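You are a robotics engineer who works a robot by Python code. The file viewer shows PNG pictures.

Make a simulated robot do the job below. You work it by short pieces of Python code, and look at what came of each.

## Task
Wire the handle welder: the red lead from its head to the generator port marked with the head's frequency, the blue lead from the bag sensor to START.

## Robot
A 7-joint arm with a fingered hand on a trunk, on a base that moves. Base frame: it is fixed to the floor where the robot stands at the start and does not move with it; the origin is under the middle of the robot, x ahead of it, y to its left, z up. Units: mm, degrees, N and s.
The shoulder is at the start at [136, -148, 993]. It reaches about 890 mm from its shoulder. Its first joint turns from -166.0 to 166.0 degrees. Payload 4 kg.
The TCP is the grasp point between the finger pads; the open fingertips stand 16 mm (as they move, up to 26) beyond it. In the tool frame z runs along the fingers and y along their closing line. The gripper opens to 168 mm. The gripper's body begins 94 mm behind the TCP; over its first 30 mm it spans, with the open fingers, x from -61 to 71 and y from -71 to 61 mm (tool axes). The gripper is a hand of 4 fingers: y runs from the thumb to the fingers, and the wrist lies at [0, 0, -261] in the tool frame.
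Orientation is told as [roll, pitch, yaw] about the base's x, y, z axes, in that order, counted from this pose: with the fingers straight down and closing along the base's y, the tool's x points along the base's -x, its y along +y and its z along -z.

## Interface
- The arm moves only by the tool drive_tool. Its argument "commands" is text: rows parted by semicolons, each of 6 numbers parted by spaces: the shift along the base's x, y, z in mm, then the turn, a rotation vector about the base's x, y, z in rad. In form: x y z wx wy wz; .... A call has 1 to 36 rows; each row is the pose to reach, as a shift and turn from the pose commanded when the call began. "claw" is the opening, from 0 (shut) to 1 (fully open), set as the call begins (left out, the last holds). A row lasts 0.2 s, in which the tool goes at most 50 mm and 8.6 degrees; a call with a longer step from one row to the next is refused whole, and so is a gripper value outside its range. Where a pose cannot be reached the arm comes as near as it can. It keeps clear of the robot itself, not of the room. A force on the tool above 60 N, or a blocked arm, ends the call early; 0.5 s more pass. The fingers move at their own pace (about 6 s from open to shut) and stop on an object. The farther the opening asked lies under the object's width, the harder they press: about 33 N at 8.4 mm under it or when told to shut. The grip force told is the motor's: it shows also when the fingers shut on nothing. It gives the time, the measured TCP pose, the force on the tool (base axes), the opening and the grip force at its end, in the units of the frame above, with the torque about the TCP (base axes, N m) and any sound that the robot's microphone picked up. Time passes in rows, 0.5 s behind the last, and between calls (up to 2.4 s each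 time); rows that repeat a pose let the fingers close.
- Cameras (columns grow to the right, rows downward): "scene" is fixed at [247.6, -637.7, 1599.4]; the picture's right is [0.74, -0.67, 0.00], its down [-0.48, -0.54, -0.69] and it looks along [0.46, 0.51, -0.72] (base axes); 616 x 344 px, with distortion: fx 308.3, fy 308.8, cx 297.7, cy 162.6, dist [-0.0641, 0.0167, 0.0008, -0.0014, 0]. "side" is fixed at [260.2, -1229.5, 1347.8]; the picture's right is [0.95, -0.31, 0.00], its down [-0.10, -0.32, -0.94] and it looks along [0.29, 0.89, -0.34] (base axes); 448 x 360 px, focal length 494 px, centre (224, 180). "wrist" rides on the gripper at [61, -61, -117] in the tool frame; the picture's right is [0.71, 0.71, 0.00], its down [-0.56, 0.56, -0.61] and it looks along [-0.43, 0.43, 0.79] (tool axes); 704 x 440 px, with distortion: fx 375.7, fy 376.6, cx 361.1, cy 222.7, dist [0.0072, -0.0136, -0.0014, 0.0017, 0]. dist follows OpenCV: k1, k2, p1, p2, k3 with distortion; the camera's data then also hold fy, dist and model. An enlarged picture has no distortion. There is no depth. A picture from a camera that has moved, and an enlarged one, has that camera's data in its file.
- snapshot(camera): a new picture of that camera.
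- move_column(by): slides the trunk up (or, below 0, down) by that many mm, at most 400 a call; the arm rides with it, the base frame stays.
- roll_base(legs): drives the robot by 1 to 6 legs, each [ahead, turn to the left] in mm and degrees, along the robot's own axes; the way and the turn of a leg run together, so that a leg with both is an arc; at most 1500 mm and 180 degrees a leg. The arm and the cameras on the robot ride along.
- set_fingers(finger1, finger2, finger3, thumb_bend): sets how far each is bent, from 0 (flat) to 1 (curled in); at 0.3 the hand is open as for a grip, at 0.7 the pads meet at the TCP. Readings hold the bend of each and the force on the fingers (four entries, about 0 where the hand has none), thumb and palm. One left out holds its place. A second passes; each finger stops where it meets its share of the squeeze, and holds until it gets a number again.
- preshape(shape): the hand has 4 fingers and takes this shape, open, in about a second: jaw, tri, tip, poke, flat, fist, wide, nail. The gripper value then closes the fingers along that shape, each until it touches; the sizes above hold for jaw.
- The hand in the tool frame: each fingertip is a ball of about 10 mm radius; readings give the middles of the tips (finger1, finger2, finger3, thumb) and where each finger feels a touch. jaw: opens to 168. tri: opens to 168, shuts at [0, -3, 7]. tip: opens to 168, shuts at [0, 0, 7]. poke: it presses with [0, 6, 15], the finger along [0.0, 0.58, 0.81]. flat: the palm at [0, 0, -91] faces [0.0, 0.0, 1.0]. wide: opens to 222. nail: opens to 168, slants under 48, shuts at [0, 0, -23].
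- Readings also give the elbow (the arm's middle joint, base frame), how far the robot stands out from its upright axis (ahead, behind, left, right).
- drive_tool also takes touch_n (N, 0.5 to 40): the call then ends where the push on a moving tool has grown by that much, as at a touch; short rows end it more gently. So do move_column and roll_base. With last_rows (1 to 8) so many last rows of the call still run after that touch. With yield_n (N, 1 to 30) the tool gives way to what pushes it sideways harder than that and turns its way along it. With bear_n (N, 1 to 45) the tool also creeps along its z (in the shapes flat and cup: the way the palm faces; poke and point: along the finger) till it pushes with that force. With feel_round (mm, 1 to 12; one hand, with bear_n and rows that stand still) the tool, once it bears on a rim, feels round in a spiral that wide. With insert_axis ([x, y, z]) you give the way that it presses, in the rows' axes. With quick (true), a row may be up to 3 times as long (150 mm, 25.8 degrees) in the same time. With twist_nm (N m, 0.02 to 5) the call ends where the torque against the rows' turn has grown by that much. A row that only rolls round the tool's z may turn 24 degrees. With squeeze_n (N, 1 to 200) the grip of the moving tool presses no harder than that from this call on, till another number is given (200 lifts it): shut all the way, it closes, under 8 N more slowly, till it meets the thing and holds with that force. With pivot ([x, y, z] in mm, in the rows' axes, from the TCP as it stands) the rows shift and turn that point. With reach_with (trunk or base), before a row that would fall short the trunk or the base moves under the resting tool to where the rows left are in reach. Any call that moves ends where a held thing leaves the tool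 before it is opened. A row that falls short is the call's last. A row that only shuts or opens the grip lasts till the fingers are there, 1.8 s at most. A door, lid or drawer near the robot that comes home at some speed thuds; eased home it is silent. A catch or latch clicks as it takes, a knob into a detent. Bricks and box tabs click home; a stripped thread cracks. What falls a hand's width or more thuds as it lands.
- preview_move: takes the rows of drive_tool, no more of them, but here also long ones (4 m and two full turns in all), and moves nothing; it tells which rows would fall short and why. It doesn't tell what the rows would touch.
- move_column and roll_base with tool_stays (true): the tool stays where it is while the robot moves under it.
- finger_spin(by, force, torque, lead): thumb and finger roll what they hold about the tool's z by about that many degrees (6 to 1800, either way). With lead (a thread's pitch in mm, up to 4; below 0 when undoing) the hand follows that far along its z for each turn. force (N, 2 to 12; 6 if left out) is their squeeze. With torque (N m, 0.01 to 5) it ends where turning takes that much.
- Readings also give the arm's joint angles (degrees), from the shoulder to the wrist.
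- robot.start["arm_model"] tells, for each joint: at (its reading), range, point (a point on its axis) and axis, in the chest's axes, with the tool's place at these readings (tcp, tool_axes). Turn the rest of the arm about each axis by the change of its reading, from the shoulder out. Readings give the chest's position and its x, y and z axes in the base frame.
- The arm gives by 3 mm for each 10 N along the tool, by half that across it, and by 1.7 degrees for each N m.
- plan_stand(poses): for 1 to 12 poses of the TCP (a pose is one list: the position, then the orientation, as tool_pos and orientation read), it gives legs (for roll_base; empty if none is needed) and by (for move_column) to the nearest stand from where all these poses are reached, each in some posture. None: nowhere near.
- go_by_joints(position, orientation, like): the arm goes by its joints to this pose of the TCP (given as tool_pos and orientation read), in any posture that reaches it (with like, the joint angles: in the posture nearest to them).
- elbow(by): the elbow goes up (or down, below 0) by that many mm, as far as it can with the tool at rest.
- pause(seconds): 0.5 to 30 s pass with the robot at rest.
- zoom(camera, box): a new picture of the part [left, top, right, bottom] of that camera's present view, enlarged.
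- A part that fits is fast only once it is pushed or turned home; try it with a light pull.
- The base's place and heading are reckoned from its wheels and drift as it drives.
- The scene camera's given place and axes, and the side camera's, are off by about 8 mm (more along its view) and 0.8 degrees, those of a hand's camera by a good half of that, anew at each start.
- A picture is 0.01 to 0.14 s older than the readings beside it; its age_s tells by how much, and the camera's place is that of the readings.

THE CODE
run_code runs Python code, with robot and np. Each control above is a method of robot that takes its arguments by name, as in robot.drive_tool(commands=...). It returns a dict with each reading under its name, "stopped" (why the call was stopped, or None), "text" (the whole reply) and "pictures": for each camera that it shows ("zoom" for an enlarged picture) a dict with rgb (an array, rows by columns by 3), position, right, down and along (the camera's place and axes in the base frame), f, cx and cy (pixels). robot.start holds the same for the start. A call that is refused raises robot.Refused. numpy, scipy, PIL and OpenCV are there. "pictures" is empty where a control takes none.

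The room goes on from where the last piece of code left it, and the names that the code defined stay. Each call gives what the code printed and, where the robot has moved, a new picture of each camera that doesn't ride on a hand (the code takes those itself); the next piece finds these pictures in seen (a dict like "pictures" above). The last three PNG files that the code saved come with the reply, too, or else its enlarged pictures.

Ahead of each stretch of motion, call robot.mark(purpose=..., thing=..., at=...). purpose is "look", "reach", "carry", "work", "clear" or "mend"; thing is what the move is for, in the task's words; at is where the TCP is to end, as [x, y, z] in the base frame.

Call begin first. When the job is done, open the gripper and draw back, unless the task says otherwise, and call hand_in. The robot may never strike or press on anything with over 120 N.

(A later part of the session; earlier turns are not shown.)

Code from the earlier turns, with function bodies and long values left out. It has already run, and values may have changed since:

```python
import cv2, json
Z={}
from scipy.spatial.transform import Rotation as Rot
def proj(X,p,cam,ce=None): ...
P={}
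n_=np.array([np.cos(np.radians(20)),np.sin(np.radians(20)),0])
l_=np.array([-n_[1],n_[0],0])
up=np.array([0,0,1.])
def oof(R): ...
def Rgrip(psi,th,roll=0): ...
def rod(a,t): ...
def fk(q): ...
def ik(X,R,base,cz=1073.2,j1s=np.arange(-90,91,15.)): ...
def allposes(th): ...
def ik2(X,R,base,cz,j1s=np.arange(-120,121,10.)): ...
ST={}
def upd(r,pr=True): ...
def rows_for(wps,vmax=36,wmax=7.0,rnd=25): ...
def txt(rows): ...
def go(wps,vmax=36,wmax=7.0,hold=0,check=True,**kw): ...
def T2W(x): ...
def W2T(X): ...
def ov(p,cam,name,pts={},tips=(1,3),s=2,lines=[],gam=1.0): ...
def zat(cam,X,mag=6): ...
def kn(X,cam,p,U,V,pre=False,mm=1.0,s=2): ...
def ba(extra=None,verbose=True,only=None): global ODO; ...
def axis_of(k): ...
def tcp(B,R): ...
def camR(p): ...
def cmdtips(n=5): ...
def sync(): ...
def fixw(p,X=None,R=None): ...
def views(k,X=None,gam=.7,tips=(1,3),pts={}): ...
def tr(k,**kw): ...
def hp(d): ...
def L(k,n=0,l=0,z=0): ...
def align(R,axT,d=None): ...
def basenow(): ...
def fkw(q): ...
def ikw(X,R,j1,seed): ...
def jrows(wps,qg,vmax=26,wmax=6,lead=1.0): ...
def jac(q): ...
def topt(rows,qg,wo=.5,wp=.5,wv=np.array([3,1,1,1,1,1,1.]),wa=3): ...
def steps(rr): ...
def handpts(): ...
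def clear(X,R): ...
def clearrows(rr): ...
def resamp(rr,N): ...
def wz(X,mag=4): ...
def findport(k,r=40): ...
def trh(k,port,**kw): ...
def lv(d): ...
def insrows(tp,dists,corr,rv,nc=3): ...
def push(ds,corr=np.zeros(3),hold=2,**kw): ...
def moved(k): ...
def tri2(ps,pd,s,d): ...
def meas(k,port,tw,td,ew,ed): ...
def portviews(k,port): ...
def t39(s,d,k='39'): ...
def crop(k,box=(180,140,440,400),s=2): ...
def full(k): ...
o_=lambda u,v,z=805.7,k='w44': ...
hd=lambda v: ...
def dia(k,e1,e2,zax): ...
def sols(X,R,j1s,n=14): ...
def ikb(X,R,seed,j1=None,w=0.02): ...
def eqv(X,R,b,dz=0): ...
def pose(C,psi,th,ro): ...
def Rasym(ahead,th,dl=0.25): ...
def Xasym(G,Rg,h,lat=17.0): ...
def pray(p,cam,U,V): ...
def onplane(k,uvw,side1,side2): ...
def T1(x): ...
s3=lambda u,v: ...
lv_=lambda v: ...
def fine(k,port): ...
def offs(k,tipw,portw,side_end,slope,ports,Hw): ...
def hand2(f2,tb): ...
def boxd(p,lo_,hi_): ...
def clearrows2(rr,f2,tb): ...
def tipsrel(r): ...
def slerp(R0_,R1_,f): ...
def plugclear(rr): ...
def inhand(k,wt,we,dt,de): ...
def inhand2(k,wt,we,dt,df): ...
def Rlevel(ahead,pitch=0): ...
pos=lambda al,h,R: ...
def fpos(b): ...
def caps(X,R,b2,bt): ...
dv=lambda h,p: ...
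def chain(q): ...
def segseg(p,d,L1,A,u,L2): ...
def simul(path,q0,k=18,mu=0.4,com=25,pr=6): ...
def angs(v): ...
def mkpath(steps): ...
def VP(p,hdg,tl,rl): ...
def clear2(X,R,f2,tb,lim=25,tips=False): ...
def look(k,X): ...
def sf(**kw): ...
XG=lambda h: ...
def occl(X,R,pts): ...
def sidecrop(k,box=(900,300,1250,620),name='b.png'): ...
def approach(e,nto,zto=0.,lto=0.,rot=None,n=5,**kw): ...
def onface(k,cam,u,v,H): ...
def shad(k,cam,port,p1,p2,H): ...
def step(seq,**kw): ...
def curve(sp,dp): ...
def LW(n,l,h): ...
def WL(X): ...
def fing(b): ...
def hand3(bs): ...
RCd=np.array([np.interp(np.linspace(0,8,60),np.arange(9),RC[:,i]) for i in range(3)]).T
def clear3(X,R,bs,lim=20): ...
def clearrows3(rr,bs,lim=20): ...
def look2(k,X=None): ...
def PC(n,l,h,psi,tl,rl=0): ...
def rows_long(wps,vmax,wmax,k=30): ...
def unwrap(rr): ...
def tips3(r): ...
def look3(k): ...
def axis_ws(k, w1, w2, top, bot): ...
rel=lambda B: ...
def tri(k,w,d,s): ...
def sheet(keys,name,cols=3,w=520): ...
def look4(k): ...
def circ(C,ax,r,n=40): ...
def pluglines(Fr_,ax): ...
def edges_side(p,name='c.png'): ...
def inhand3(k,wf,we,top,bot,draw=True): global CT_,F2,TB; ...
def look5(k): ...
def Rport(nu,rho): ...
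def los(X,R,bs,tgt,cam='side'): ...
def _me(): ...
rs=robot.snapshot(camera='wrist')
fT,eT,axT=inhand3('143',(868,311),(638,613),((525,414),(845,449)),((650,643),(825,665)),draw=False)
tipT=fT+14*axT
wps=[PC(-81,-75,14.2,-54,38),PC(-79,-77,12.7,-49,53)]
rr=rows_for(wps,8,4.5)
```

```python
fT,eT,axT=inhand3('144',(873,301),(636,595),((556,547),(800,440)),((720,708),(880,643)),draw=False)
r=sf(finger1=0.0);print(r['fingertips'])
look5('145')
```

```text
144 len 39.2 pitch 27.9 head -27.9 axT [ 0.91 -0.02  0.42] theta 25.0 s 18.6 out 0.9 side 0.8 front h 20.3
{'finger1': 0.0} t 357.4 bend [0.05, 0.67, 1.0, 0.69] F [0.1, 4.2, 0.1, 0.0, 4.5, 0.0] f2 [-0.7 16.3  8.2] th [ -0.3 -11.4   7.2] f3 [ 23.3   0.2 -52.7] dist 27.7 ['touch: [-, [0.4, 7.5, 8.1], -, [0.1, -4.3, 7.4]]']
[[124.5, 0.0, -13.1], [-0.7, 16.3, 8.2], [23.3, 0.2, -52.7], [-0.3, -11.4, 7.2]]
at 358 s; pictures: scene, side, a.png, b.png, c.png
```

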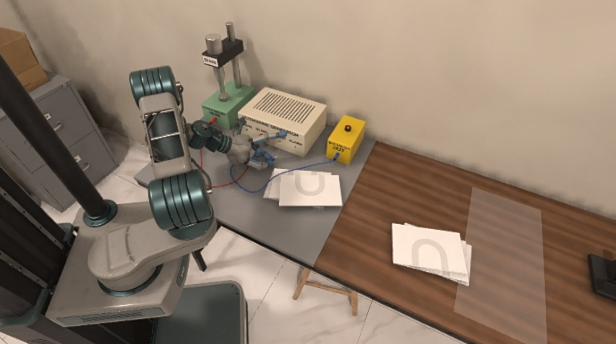

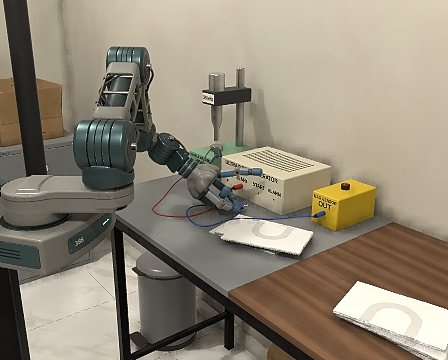

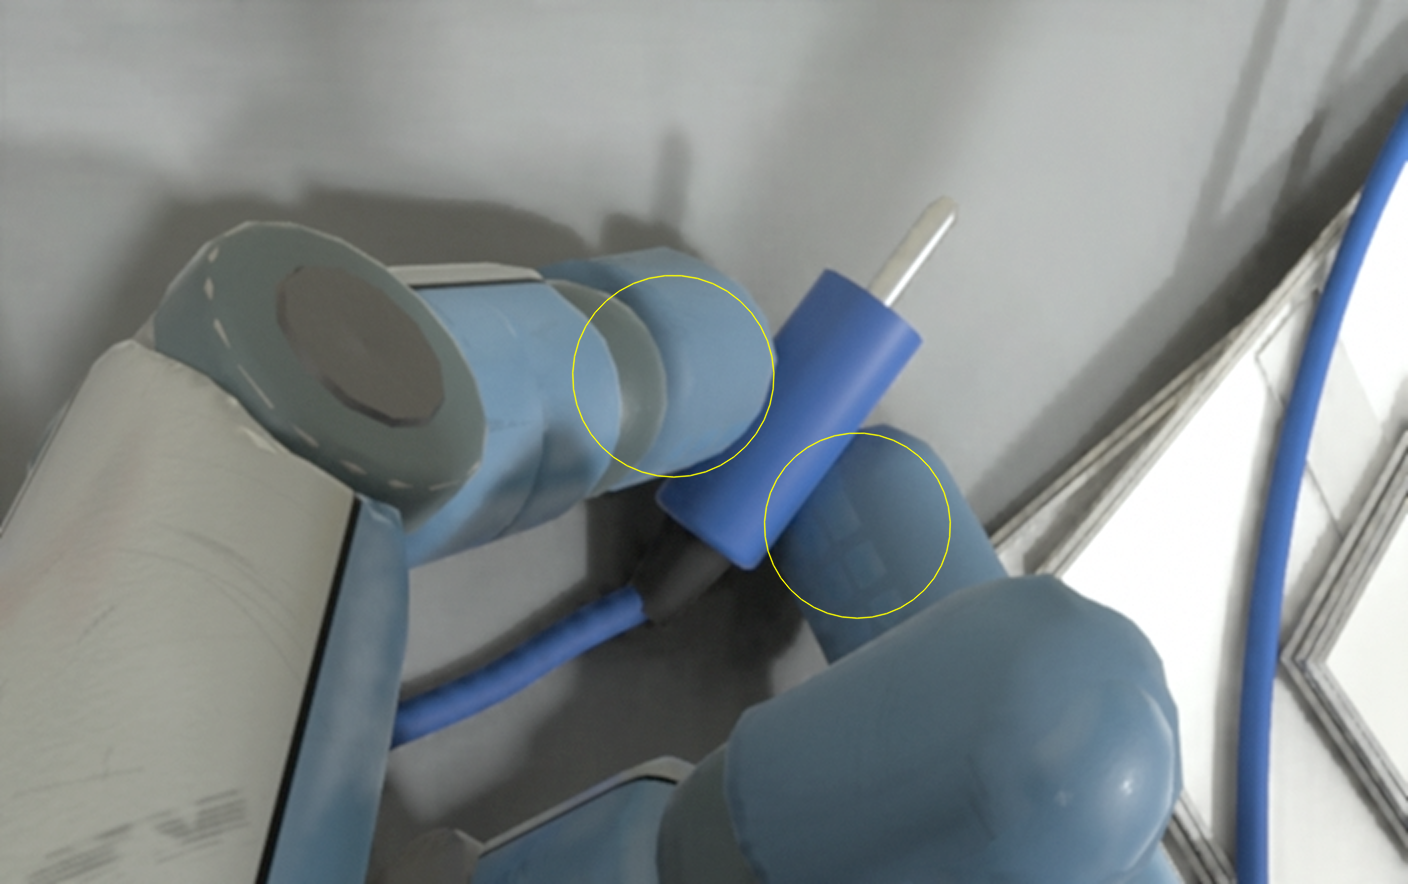

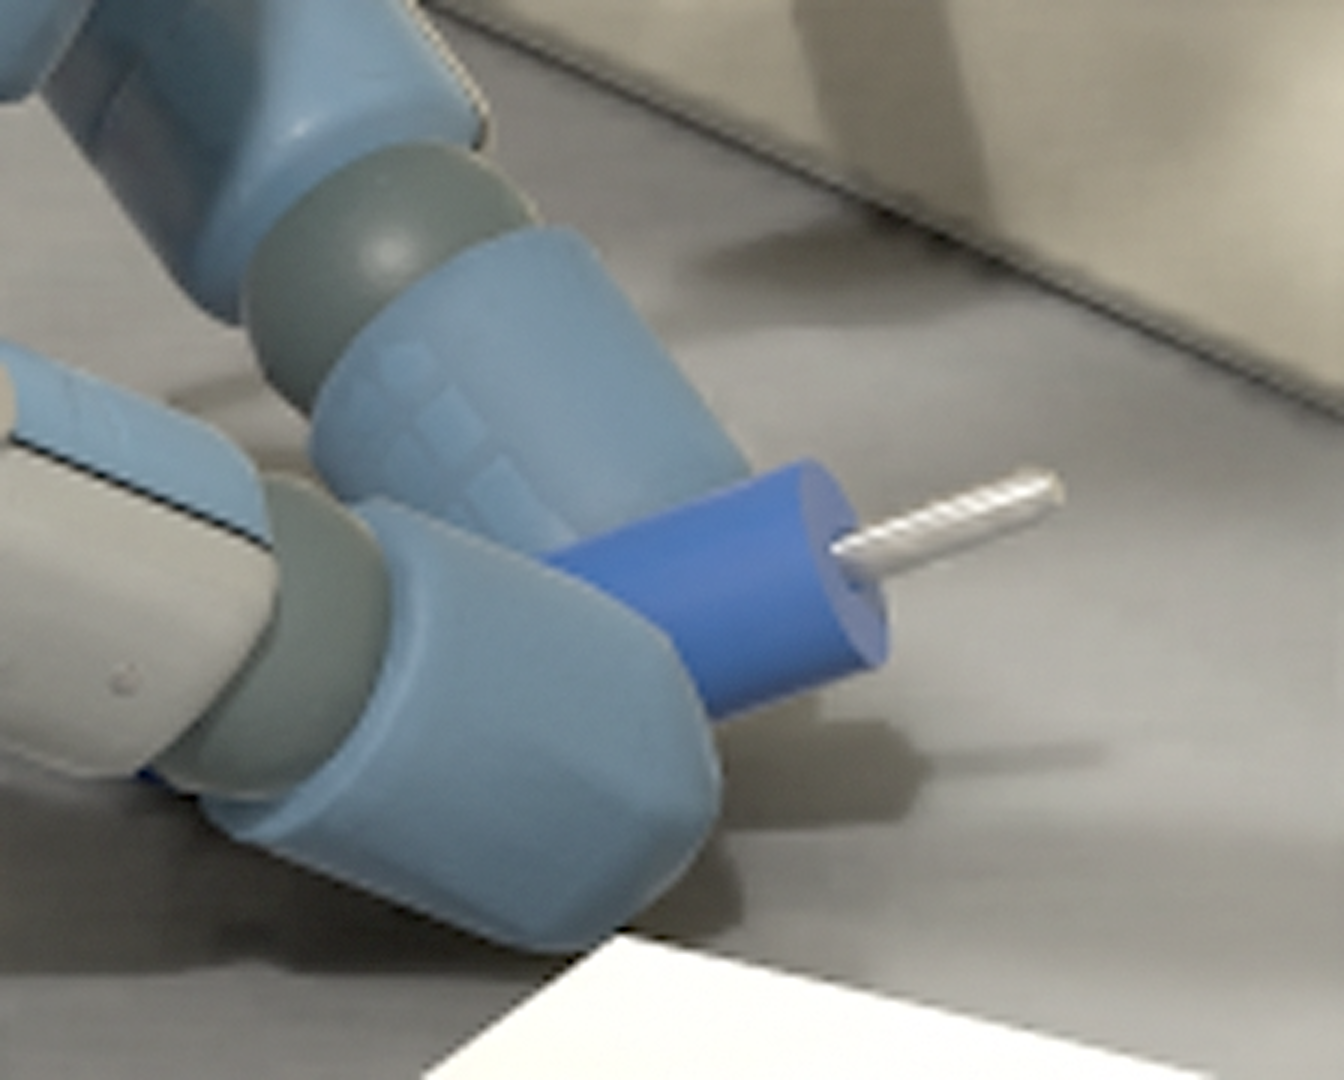

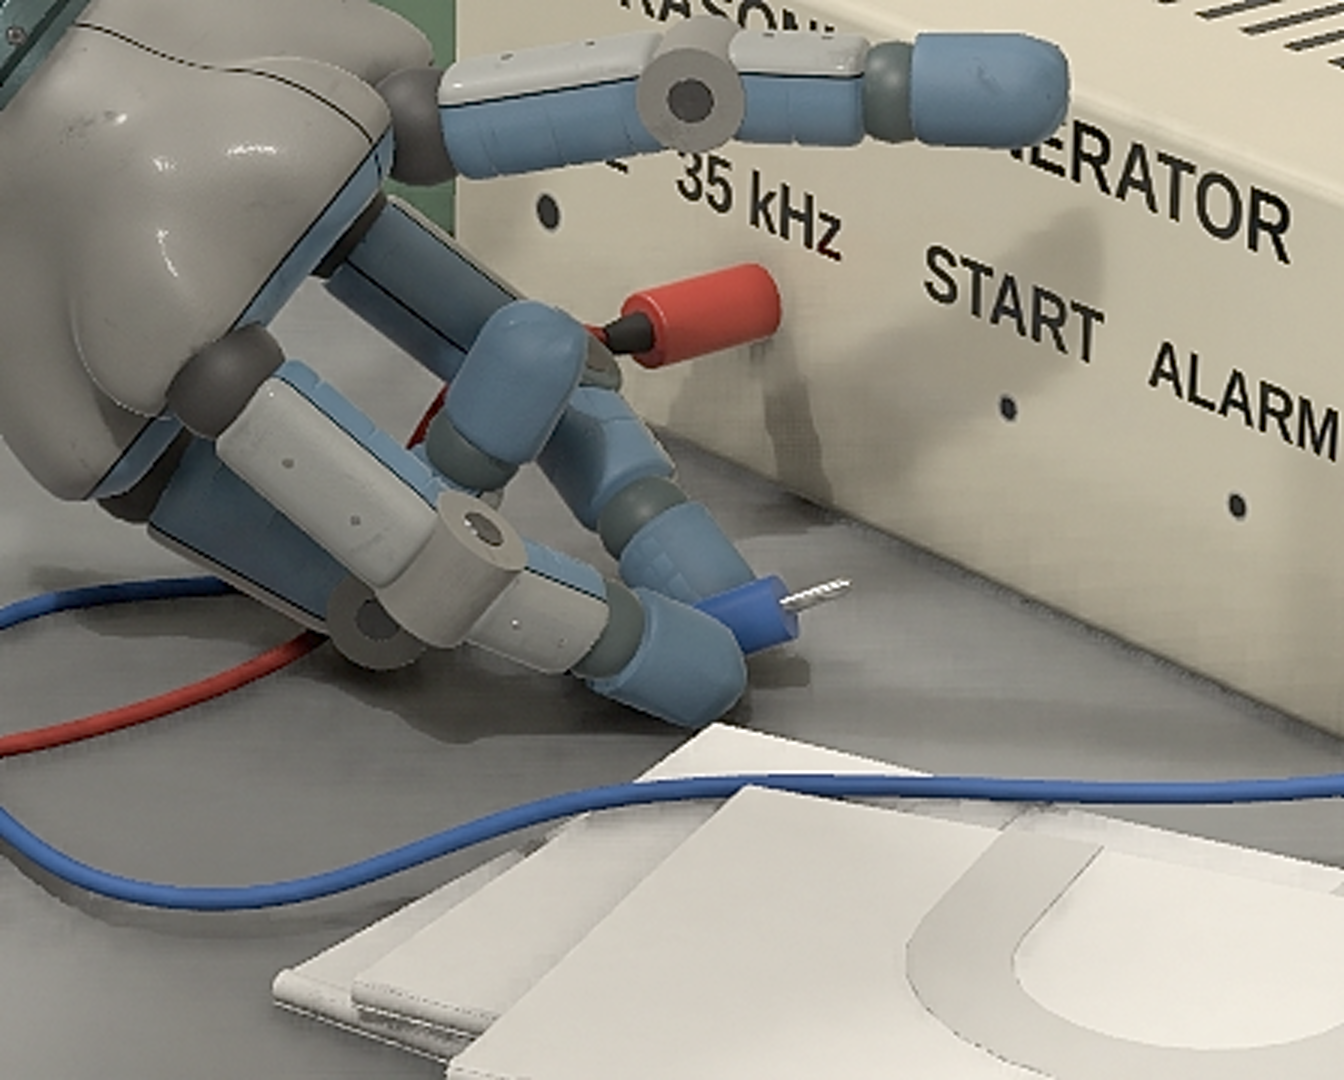

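```python
fT,eT,axT=inhand3('145',(875,305),(647,605),((550,556),(800,459)),((712,722),(878,665)),draw=False);tipT=fT+14*axT
print(fing(0),fing(.03),fing(.05))
bs=(0.025,.68,1,.69)
def Rent(nu,rl):
    d_=n_*np.cos(np.radians(nu))+up*np.sin(np.radians(nu));return align(Rgrip(20,np.degrees(np.arctan2(axT[2],axT[0]))+nu,rl),axT,d_)
for rl in (0,-5,-10):
    for nu in (8,11,14):
        Ri=Rent(nu,rl);Xi=P['start']+2*n_-Ri@tipT
        print(rl,nu,clear3(Xi,Ri,bs),los(Xi-4*n_,Ri,bs,P['start']),los(Xi-4*n_,Ri,bs,P['start']-10*n_))
Ri=Rent(13,-7);Xi=P['start']-14*n_+3*up-Ri@tipT
wps=[(ST['X']+16*up+2*n_,slerp(ST['R'],Ri,.05)),((ST['X']+Xi)/2*[1,1,0]+[0,0,Xi[2]+3],slerp(ST['R'],Ri,.5)),(Xi,Ri)]
rr=rows_for(wps,9,4.5);print(len(rr),robot.preview_move(commands=txt(rr))['text'].split('\n')[0],clearrows3(rr,bs))
```

```text
145 len 39.2 pitch 24.9 head -27.5 axT [ 0.88 -0.02  0.47] theta 28.0 s 19.0 out 0.8 side 0.7 front h 19.5
(np.float64(126.8), np.float64(-15.6), np.float64(88.0), np.float64(-58.271712232587355)) (np.float64(123.52), np.float64(-13.34), np.float64(88.2), np.float64(-58.46916807960621)) (np.float64(121.33333333333333), np.float64(-11.833333333333332), np.float64(88.33333333333333), np.float64(-58.60186531308982))
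0 8 {'gen': (5.6, 'f1tip')} (3.7, 'f2') (-2.7, 'f2')
0 11 {'gen': (8.4, 'f1tip')} (4.2, 'f2') (-2.2, 'f2')
0 14 {'gen': (11.0, 'f1tip')} (2.5, 'f2hub') (-1.7, 'f2')
-5 8 {'gen': (5.4, 'f1tip')} (6.6, 'f2') (-0.4, 'f2')
-5 11 {'gen': (8.2, 'f1tip')} (7.5, 'f2') (0.4, 'f2')
-5 14 {'gen': (10.7, 'f1tip'), 'redcord': (18.4, 'thhub')} (8.4, 'f2hub') (1.3, 'f2')
-10 8 {'gen': (4.5, 'f1tip'), 'redplug': (18.0, 'th'), 'redcord': (17.5, 'thhub')} (8.4, 'f2') (1.1, 'f2')
-10 11 {'gen': (7.3, 'f1tip'), 'redplug': (16.9, 'th'), 'redcord': (15.2, 'thhub')} (9.3, 'f2') (1.9, 'f2')
-10 14 {'gen': (9.9, 'f1tip'), 'redplug': (16.0, 'th'), 'redcord': (13.2, 'thhub')} (10.4, 'f2') (2.9, 'f2')
14 every row is in reach {'bags': (14.2, 'f2', 0), 'table': (7.3, 'f3', 0), 'redplug': (14.9, 'th', 0), 'redcord': (0.2, 'f3', 0), 'gen': (12.6, 'f1tip', 13)}
at 358 s; pictures: scene, side
```

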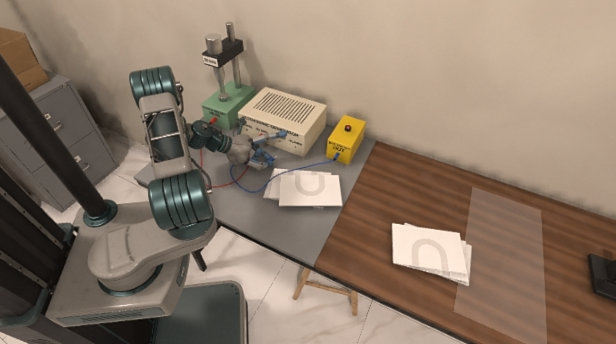

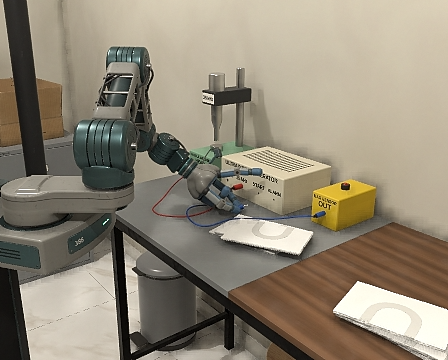

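```python
Ri=Rent(10.5,-8);Xi=P['start']-14*n_+2*up-Ri@tipT
wps=[(ST['X']+16*up+2*n_,slerp(ST['R'],Ri,.05)),((ST['X']+Xi)/2*[1,1,0]+[0,0,Xi[2]+3],slerp(ST['R'],Ri,.5)),(Xi,Ri)]
rr=rows_for(wps,9,4.5);cl=clearrows3(rr,bs);print(len(rr),cl);assert cl['gen'][0]>7
robot.mark(purpose='carry',thing='blue lead to START',at=[float(v) for v in Xi+20*n_])
r=go(wps,vmax=9,wmax=4.5);sync();look5('146')
```

```text
14 {'bags': (14.2, 'f2', 0), 'table': (7.4, 'f3', 0), 'redplug': (14.8, 'th', 0), 'redcord': (0.2, 'f3', 0), 'gen': (9.3, 'f1tip', 13)}
t: 360.7 | tool_pos: [730.2, 5.8, 841.9] | orientation: [9.4, 38.4, -156.9] | wrist_force: [0.4, -0.3, -0.6] | ft_torque: [0.0, 0.01, 0.0] | opening: 111.3 | grasp_force: 4.1 | bend: [0.05, 0.67, 1.0, 0.69] | finger forces: [0.0, 4.5, 0.0, 0.0, 4.4, 0.0] | fingertips: [[124.5, 0.0, -13.1], [-0.7, 16.3, 8.2], [23.3, 0.2, -52.7], [-0.3, -11.4, 7.2]] | touch: [-, [-0.1, 7.0, 7.7], -, [0.3, -5.2, 8.0]] | joint angles: [-3.2, -76.2, 29.1, 125.0, 22.0, -7.0, 110.6] | joints allow a turn about the tool's z of: [60.0, -280.0] | robot x, y, heading: [132.4, -90.2, -35.1] | chest position: [132.5, -91.9, 1069.9] | stops so far: 1
at 361 s; pictures: scene, side, a.png, b.png, c.png
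```

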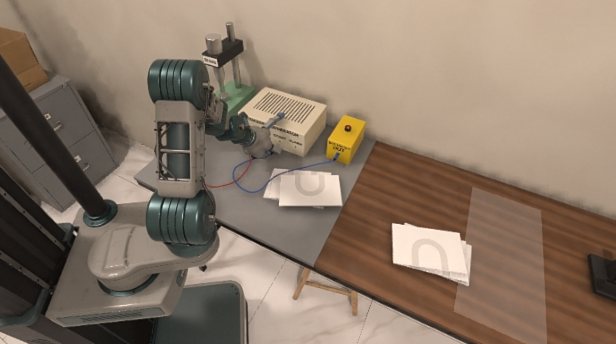

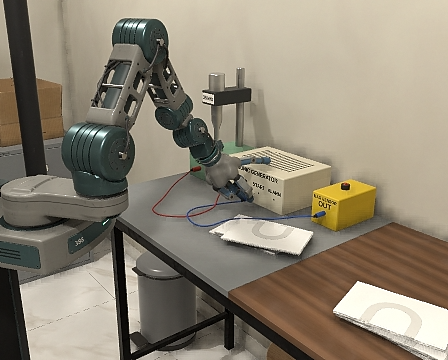

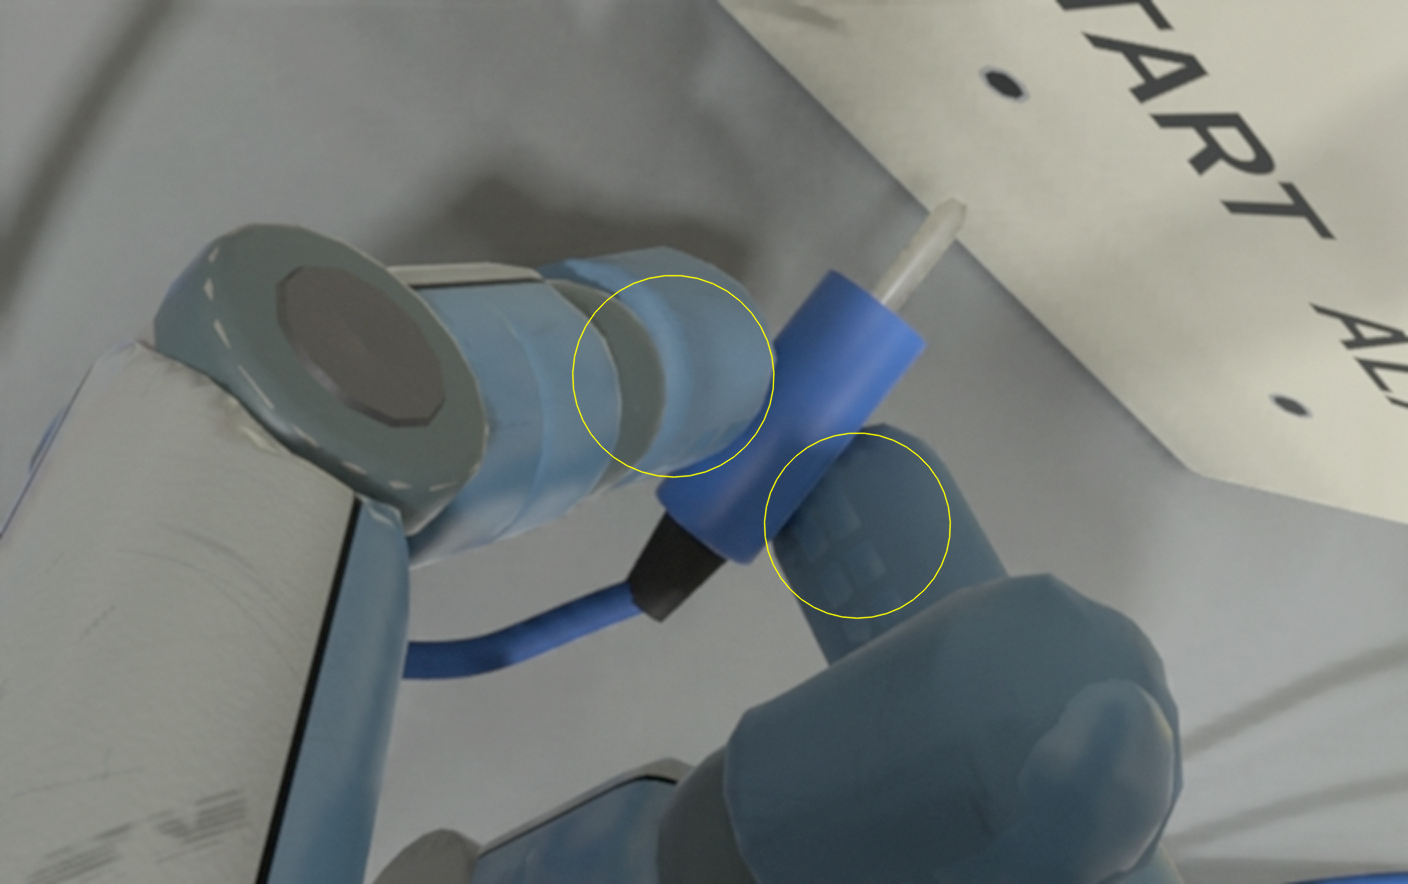

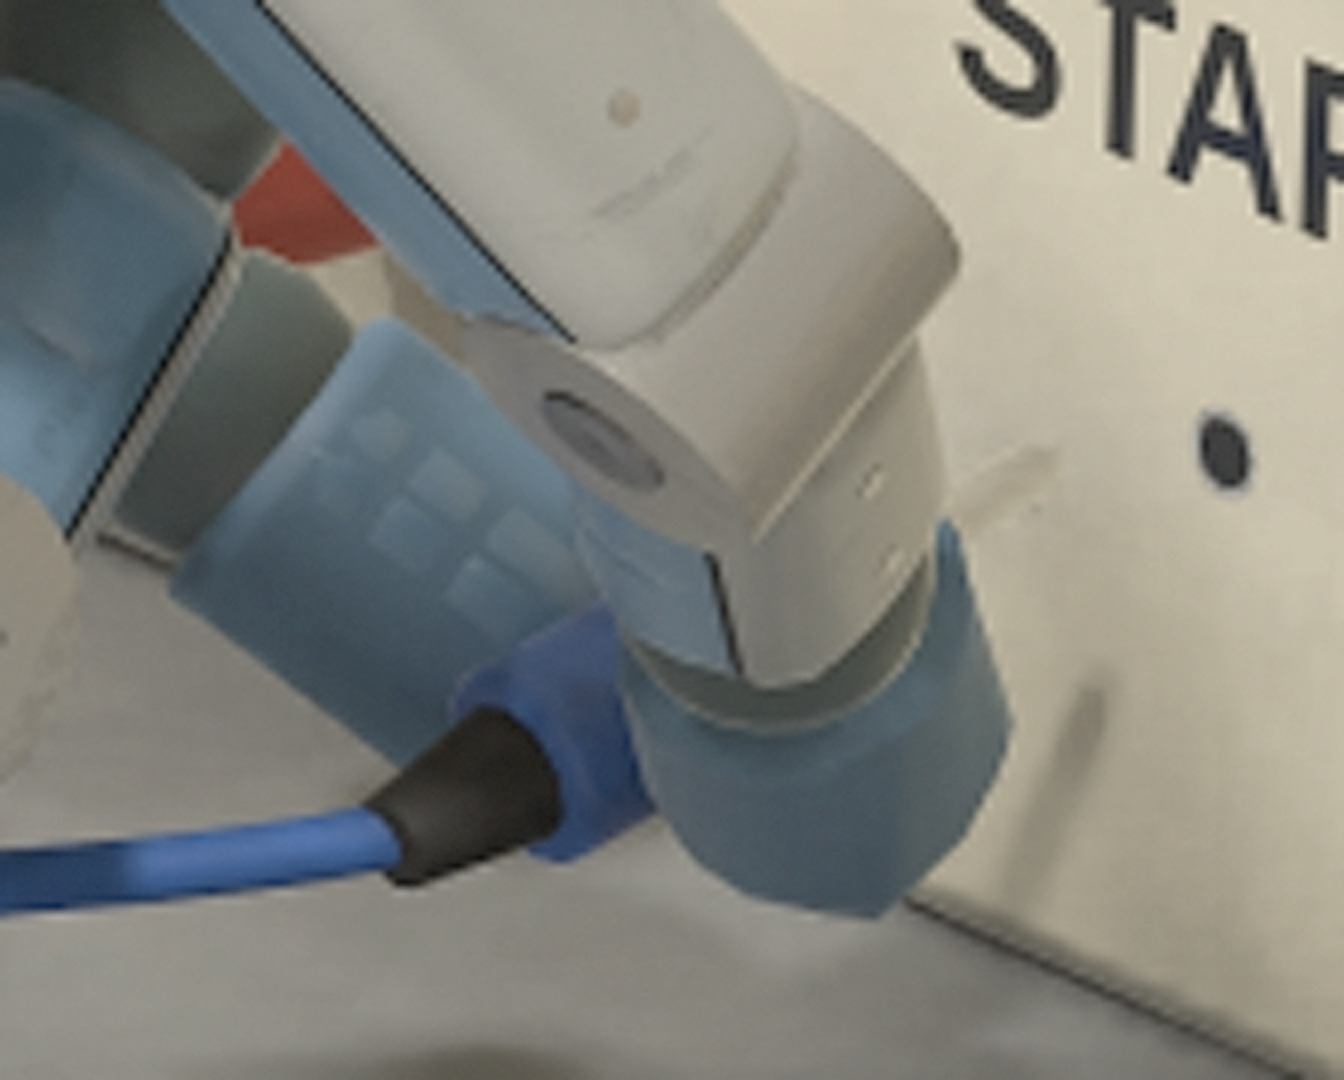

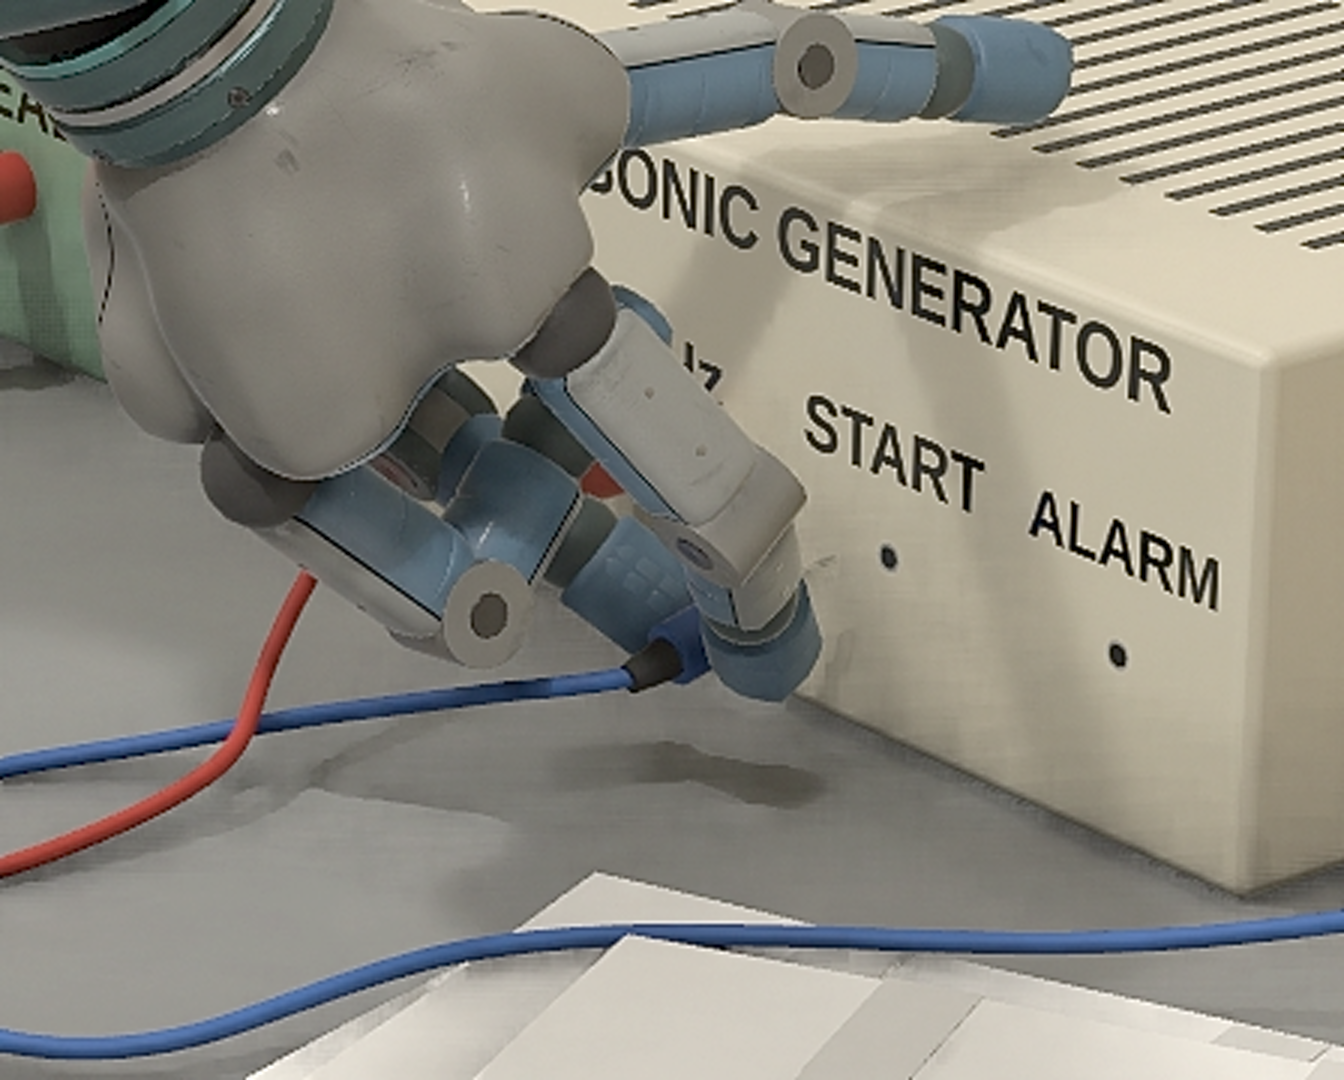

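```python
def fine2(k,N=4):
    views(k,X=P['start']-30*n_,tips=())
    ps=[zat('side',P['start']-22*n_,20) for _ in range(N)];p=dict(ps[0]);p['rgb']=np.mean([np.asarray(u['rgb'],float) for u in ps],0);Z['d'+k]=p
    Z['f'+k]=wz(T2W(tipT),6)
    im=p['rgb'];bg=np.median(im[100:200,350:440].reshape(-1,3),0);e_=np.clip(128+3.2*(im-bg),0,255);e_=np.where((im.sum(2)<bg.sum()*.8)[...,None],im*.8,e_)
    cv2.imwrite('b.png',cv2.resize(e_.astype('uint8')[:,:,::-1],None,fx=3,fy=3,interpolation=cv2.INTER_CUBIC))
    ov(Z['f'+k],'wrist','c.png',tips=(),gam=1.2)
fT,eT,axT=inhand3('146',(880,305),(646,599),((385,845),(1050,467)),((385,845),(1050,467)),draw=False);tipT=fT+14*axT
print(WL(T2W(tipT)))
fine2('147')
```

```text
146 len 39.4 pitch 12.8 head 20.0 axT [ 0.9  -0.02  0.43] theta 25.7 s 19.3 out 1.7 side 0.1 front h 38.4
[-13.98 -77.15  41.51]
at 361 s; pictures: a.png, b.png, c.png
```

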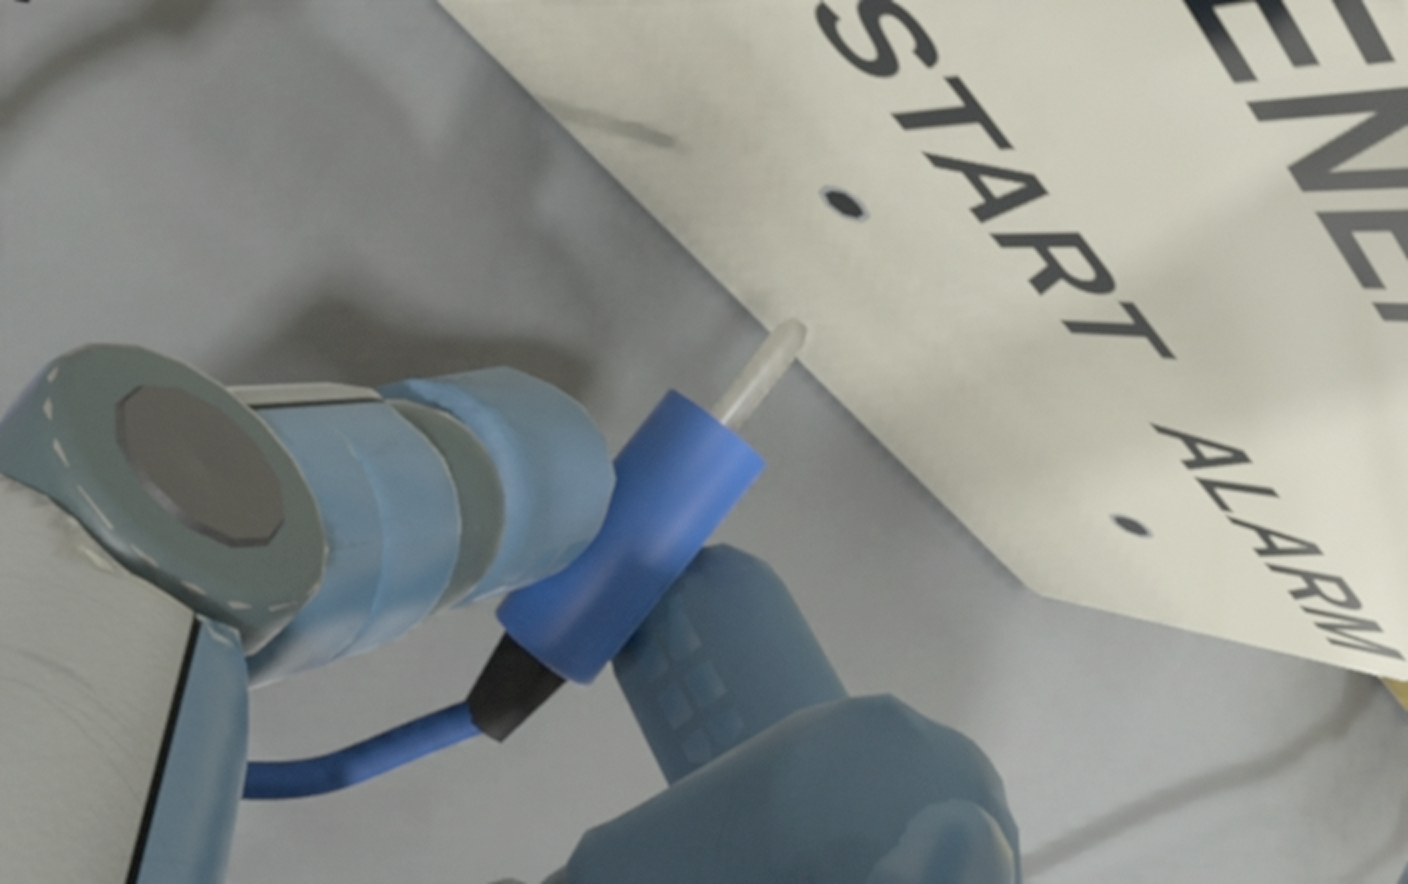

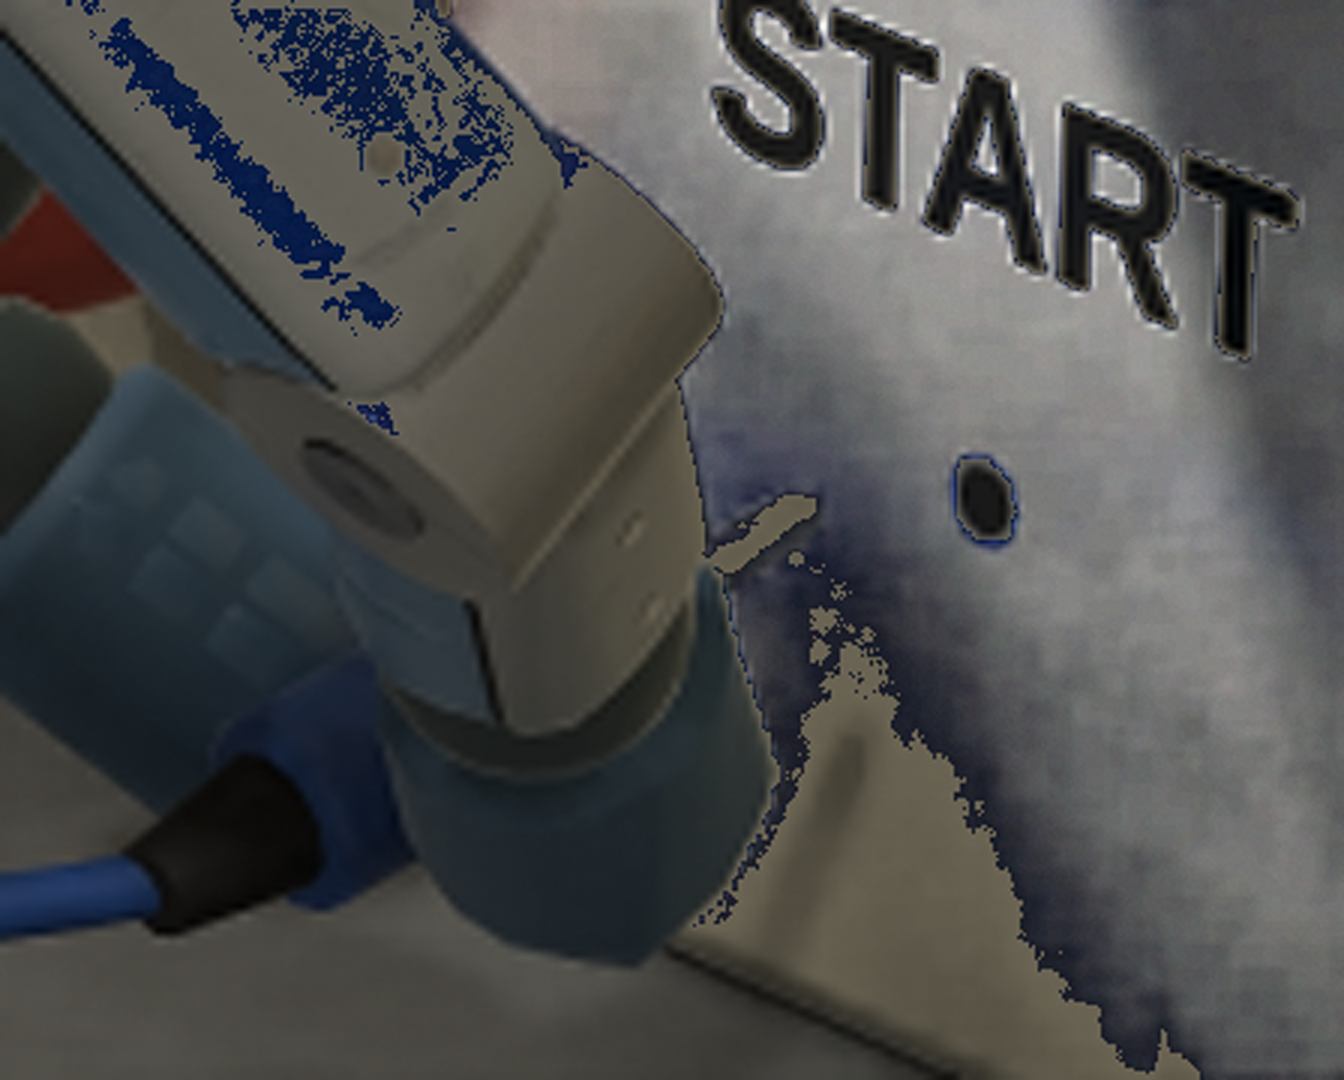

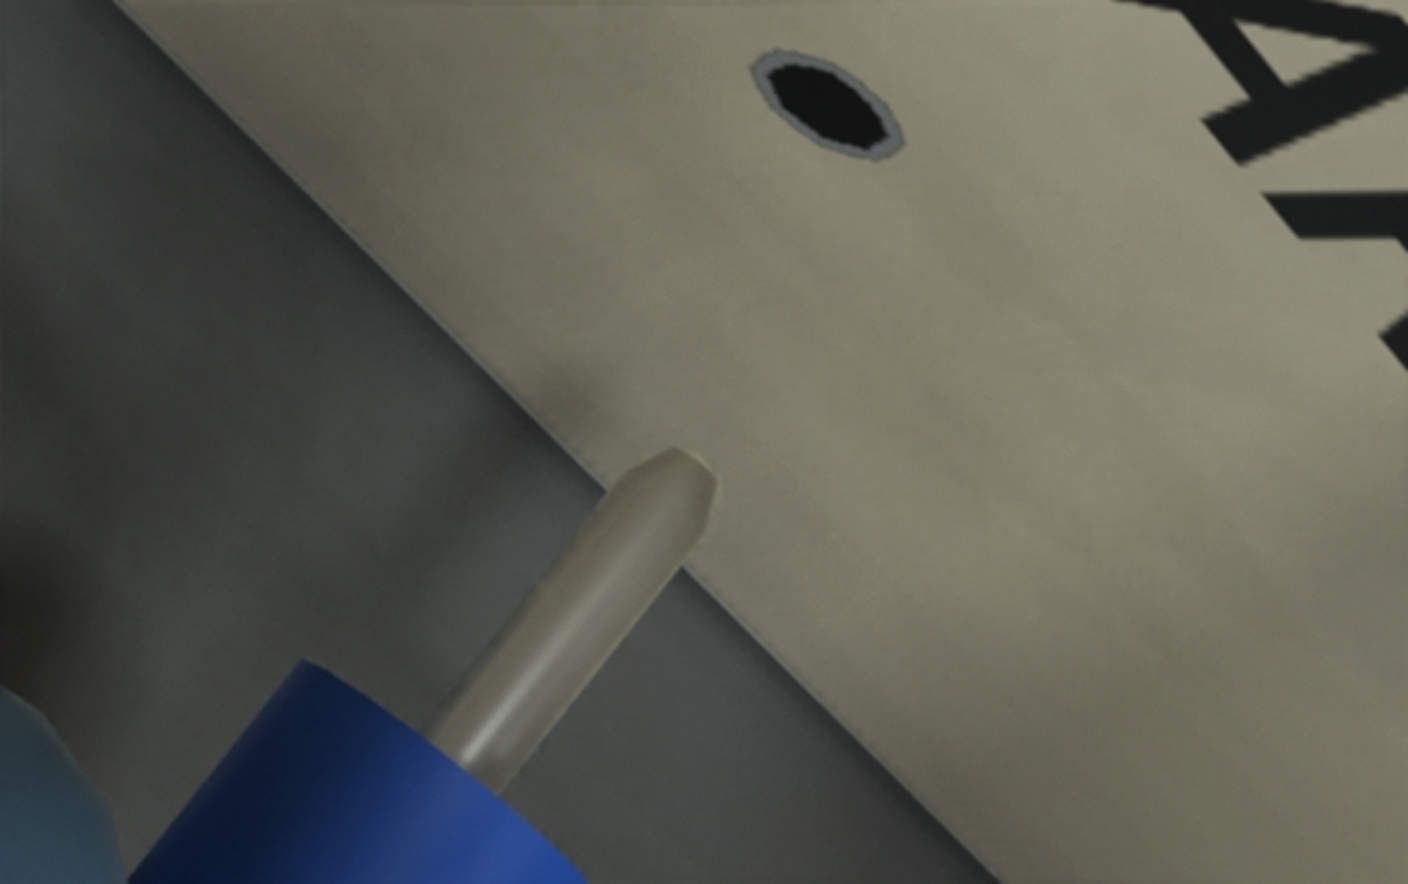

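```python
def showside(k,lo=85,hi=185):
    im=Z['d'+k]['rgb'];g=np.clip((im-np.array([lo+10,lo,lo-22]))/(hi-lo)*255,0,255)
    cv2.imwrite('b.png',cv2.resize(g.astype('uint8')[:,:,::-1],None,fx=3,fy=3,interpolation=cv2.INTER_CUBIC))
def fine2(k,N=4):
    views(k,X=P['start']-30*n_,tips=())
    ps=[zat('side',P['start']-22*n_,20) for _ in range(N)];p=dict(ps[0]);p['rgb']=np.mean([np.asarray(u['rgb'],float) for u in ps],0);Z['d'+k]=p
    Z['f'+k]=wz(T2W(tipT),6);showside(k);ov(Z['f'+k],'wrist','c.png',tips=(),gam=.9)
def tri(k,tipw,portw,tips_,ports):
    Hw=P['start']+n_+1.5*l_;A=np.zeros((3,3));b=np.zeros(3);rays=[]
    for pic,cam,tp,pp in ((Z['f'+k],'wrist',tipw,portw),(Z['d'+k],'side',s3(*tips_),s3(*ports))):
        o,dt=pray(pic,cam,*tp);o2,dp=pray(pic,cam,*pp);Hh=o2+dp*((Hw-o2)@dp);o=o-Hh;M_=np.eye(3)-np.outer(dt,dt);A+=M_;b+=M_@o;rays.append((o,M_))
    X_=np.linalg.solve(A,b);e=np.array([X_@n_,X_@l_,X_[2]]);print('tri',np.round(e,2),'res',[round(float(np.linalg.norm(M_@(X_-o))),2) for o,M_ in rays]);return e
showside('147')
e=tri('147',(696,466),(828,105),(812,514),(985,501))
offs('147',(696,466),(828,105),(812,514),-0.30,(985,501),P['start']+n_+1.5*l_)
print([np.round(proj(P['start']+s_*n_,Z['d147'],'side')*3) for s_ in (0,-14)])
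```

```text
tri [-14.7   -0.96   2.98] res [0.15, 0.15]
wrist perp 2.68 [-0.82  0.57] side perp -2.24 [-0.46 -0.89] => tip n,l,z [-14.57  -1.13   3.09]
[array([984., 499.]), array([810., 550.])]
at 361 s; pictures: b.png
```

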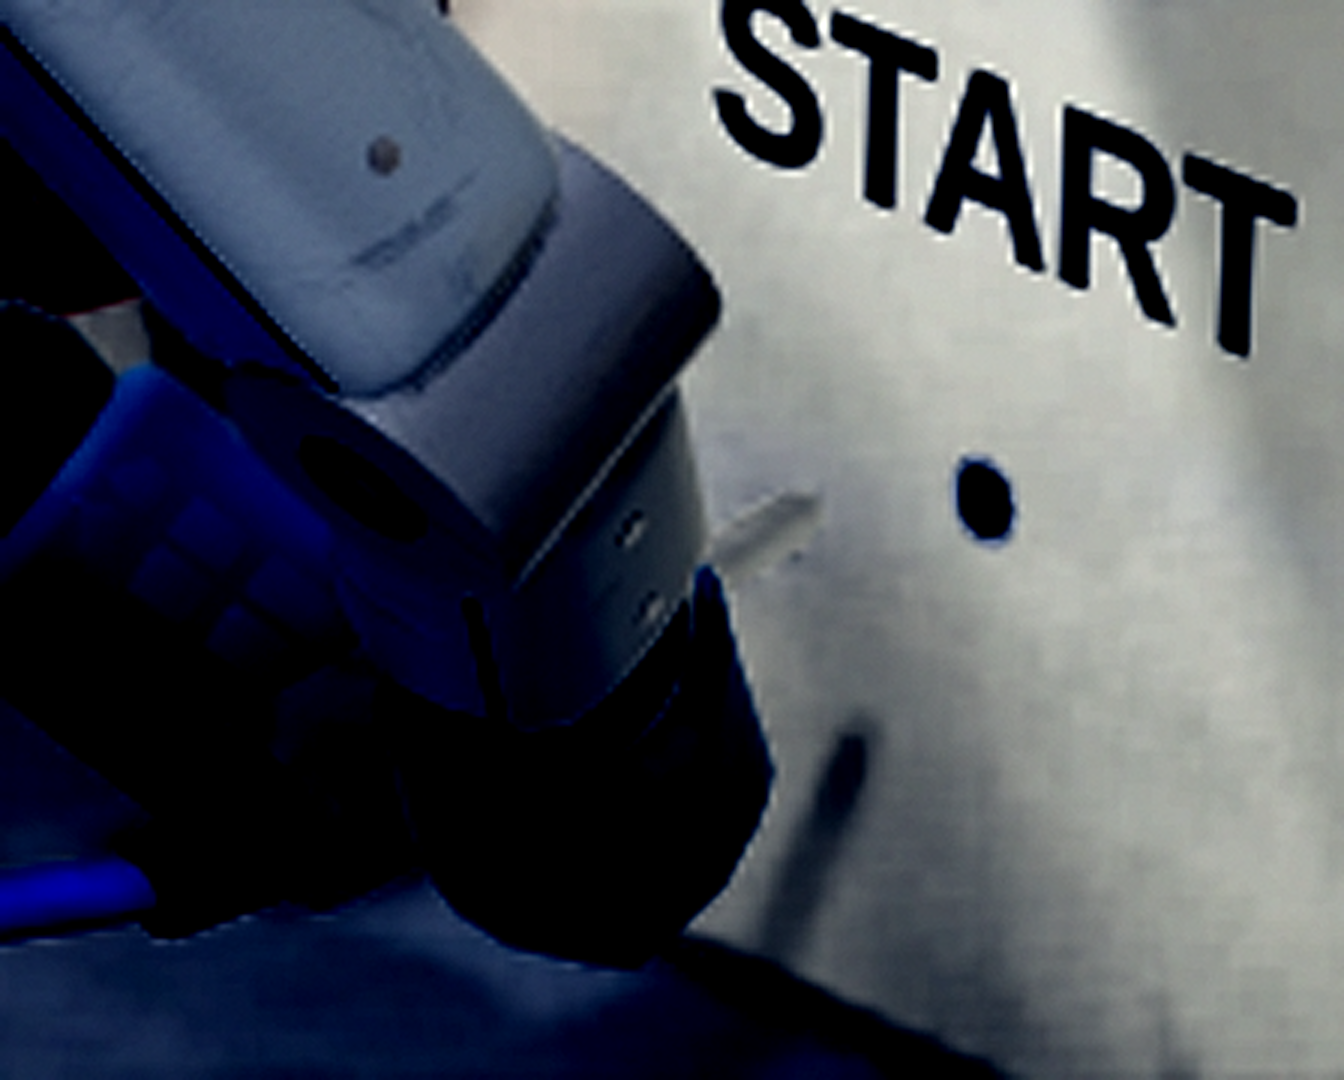

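```python
Ri=Rent(10.5,-8);print(clear3(P['start']+2*n_-Ri@tipT,Ri,bs),np.degrees(Rot.from_matrix(Ri@ST['R'].T).as_rotvec()))
robot.mark(purpose='work',thing='blue lead into START',at=[float(v) for v in P['start']+8*n_-Ri@tipT])
r=approach(e,-2.0,0.2,rot=Ri,n=5);fine2('148')
```

```text
{'gen': (4.7, 'f1tip'), 'redplug': (19.2, 'th'), 'redcord': (19.0, 'thhub')} [-0.86  2.15 -0.03]
t: 361.9 | tool_pos: [741.5, 11.6, 840.2] | orientation: [9.6, 36.1, -156.9] | wrist_force: [-0.6, 0.5, -0.3] | ft_torque: [-0.01, -0.02, -0.01] | opening: 111.3 | grasp_force: 4.5 | bend: [0.05, 0.67, 1.0, 0.69] | finger forces: [0.0, 4.5, 0.1, 0.0, 4.4, 0.0] | fingertips: [[124.5, 0.0, -13.1], [-0.7, 16.3, 8.2], [23.3, 0.2, -52.7], [-0.3, -11.4, 7.2]] | touch: [-, [-0.1, 8.2, 8.1], -, [0.2, -5.1, 7.5]] | joint angles: [-4.7, -73.2, 30.3, 121.1, 20.6, -2.8, 107.8] | joints allow a turn about the tool's z of: [60.0, -280.0] | robot x, y, heading: [132.4, -90.2, -35.1] | chest position: [132.5, -91.8, 1069.9] | stops so far: 1
at 362 s; pictures: scene, side, a.png, b.png, c.png
```

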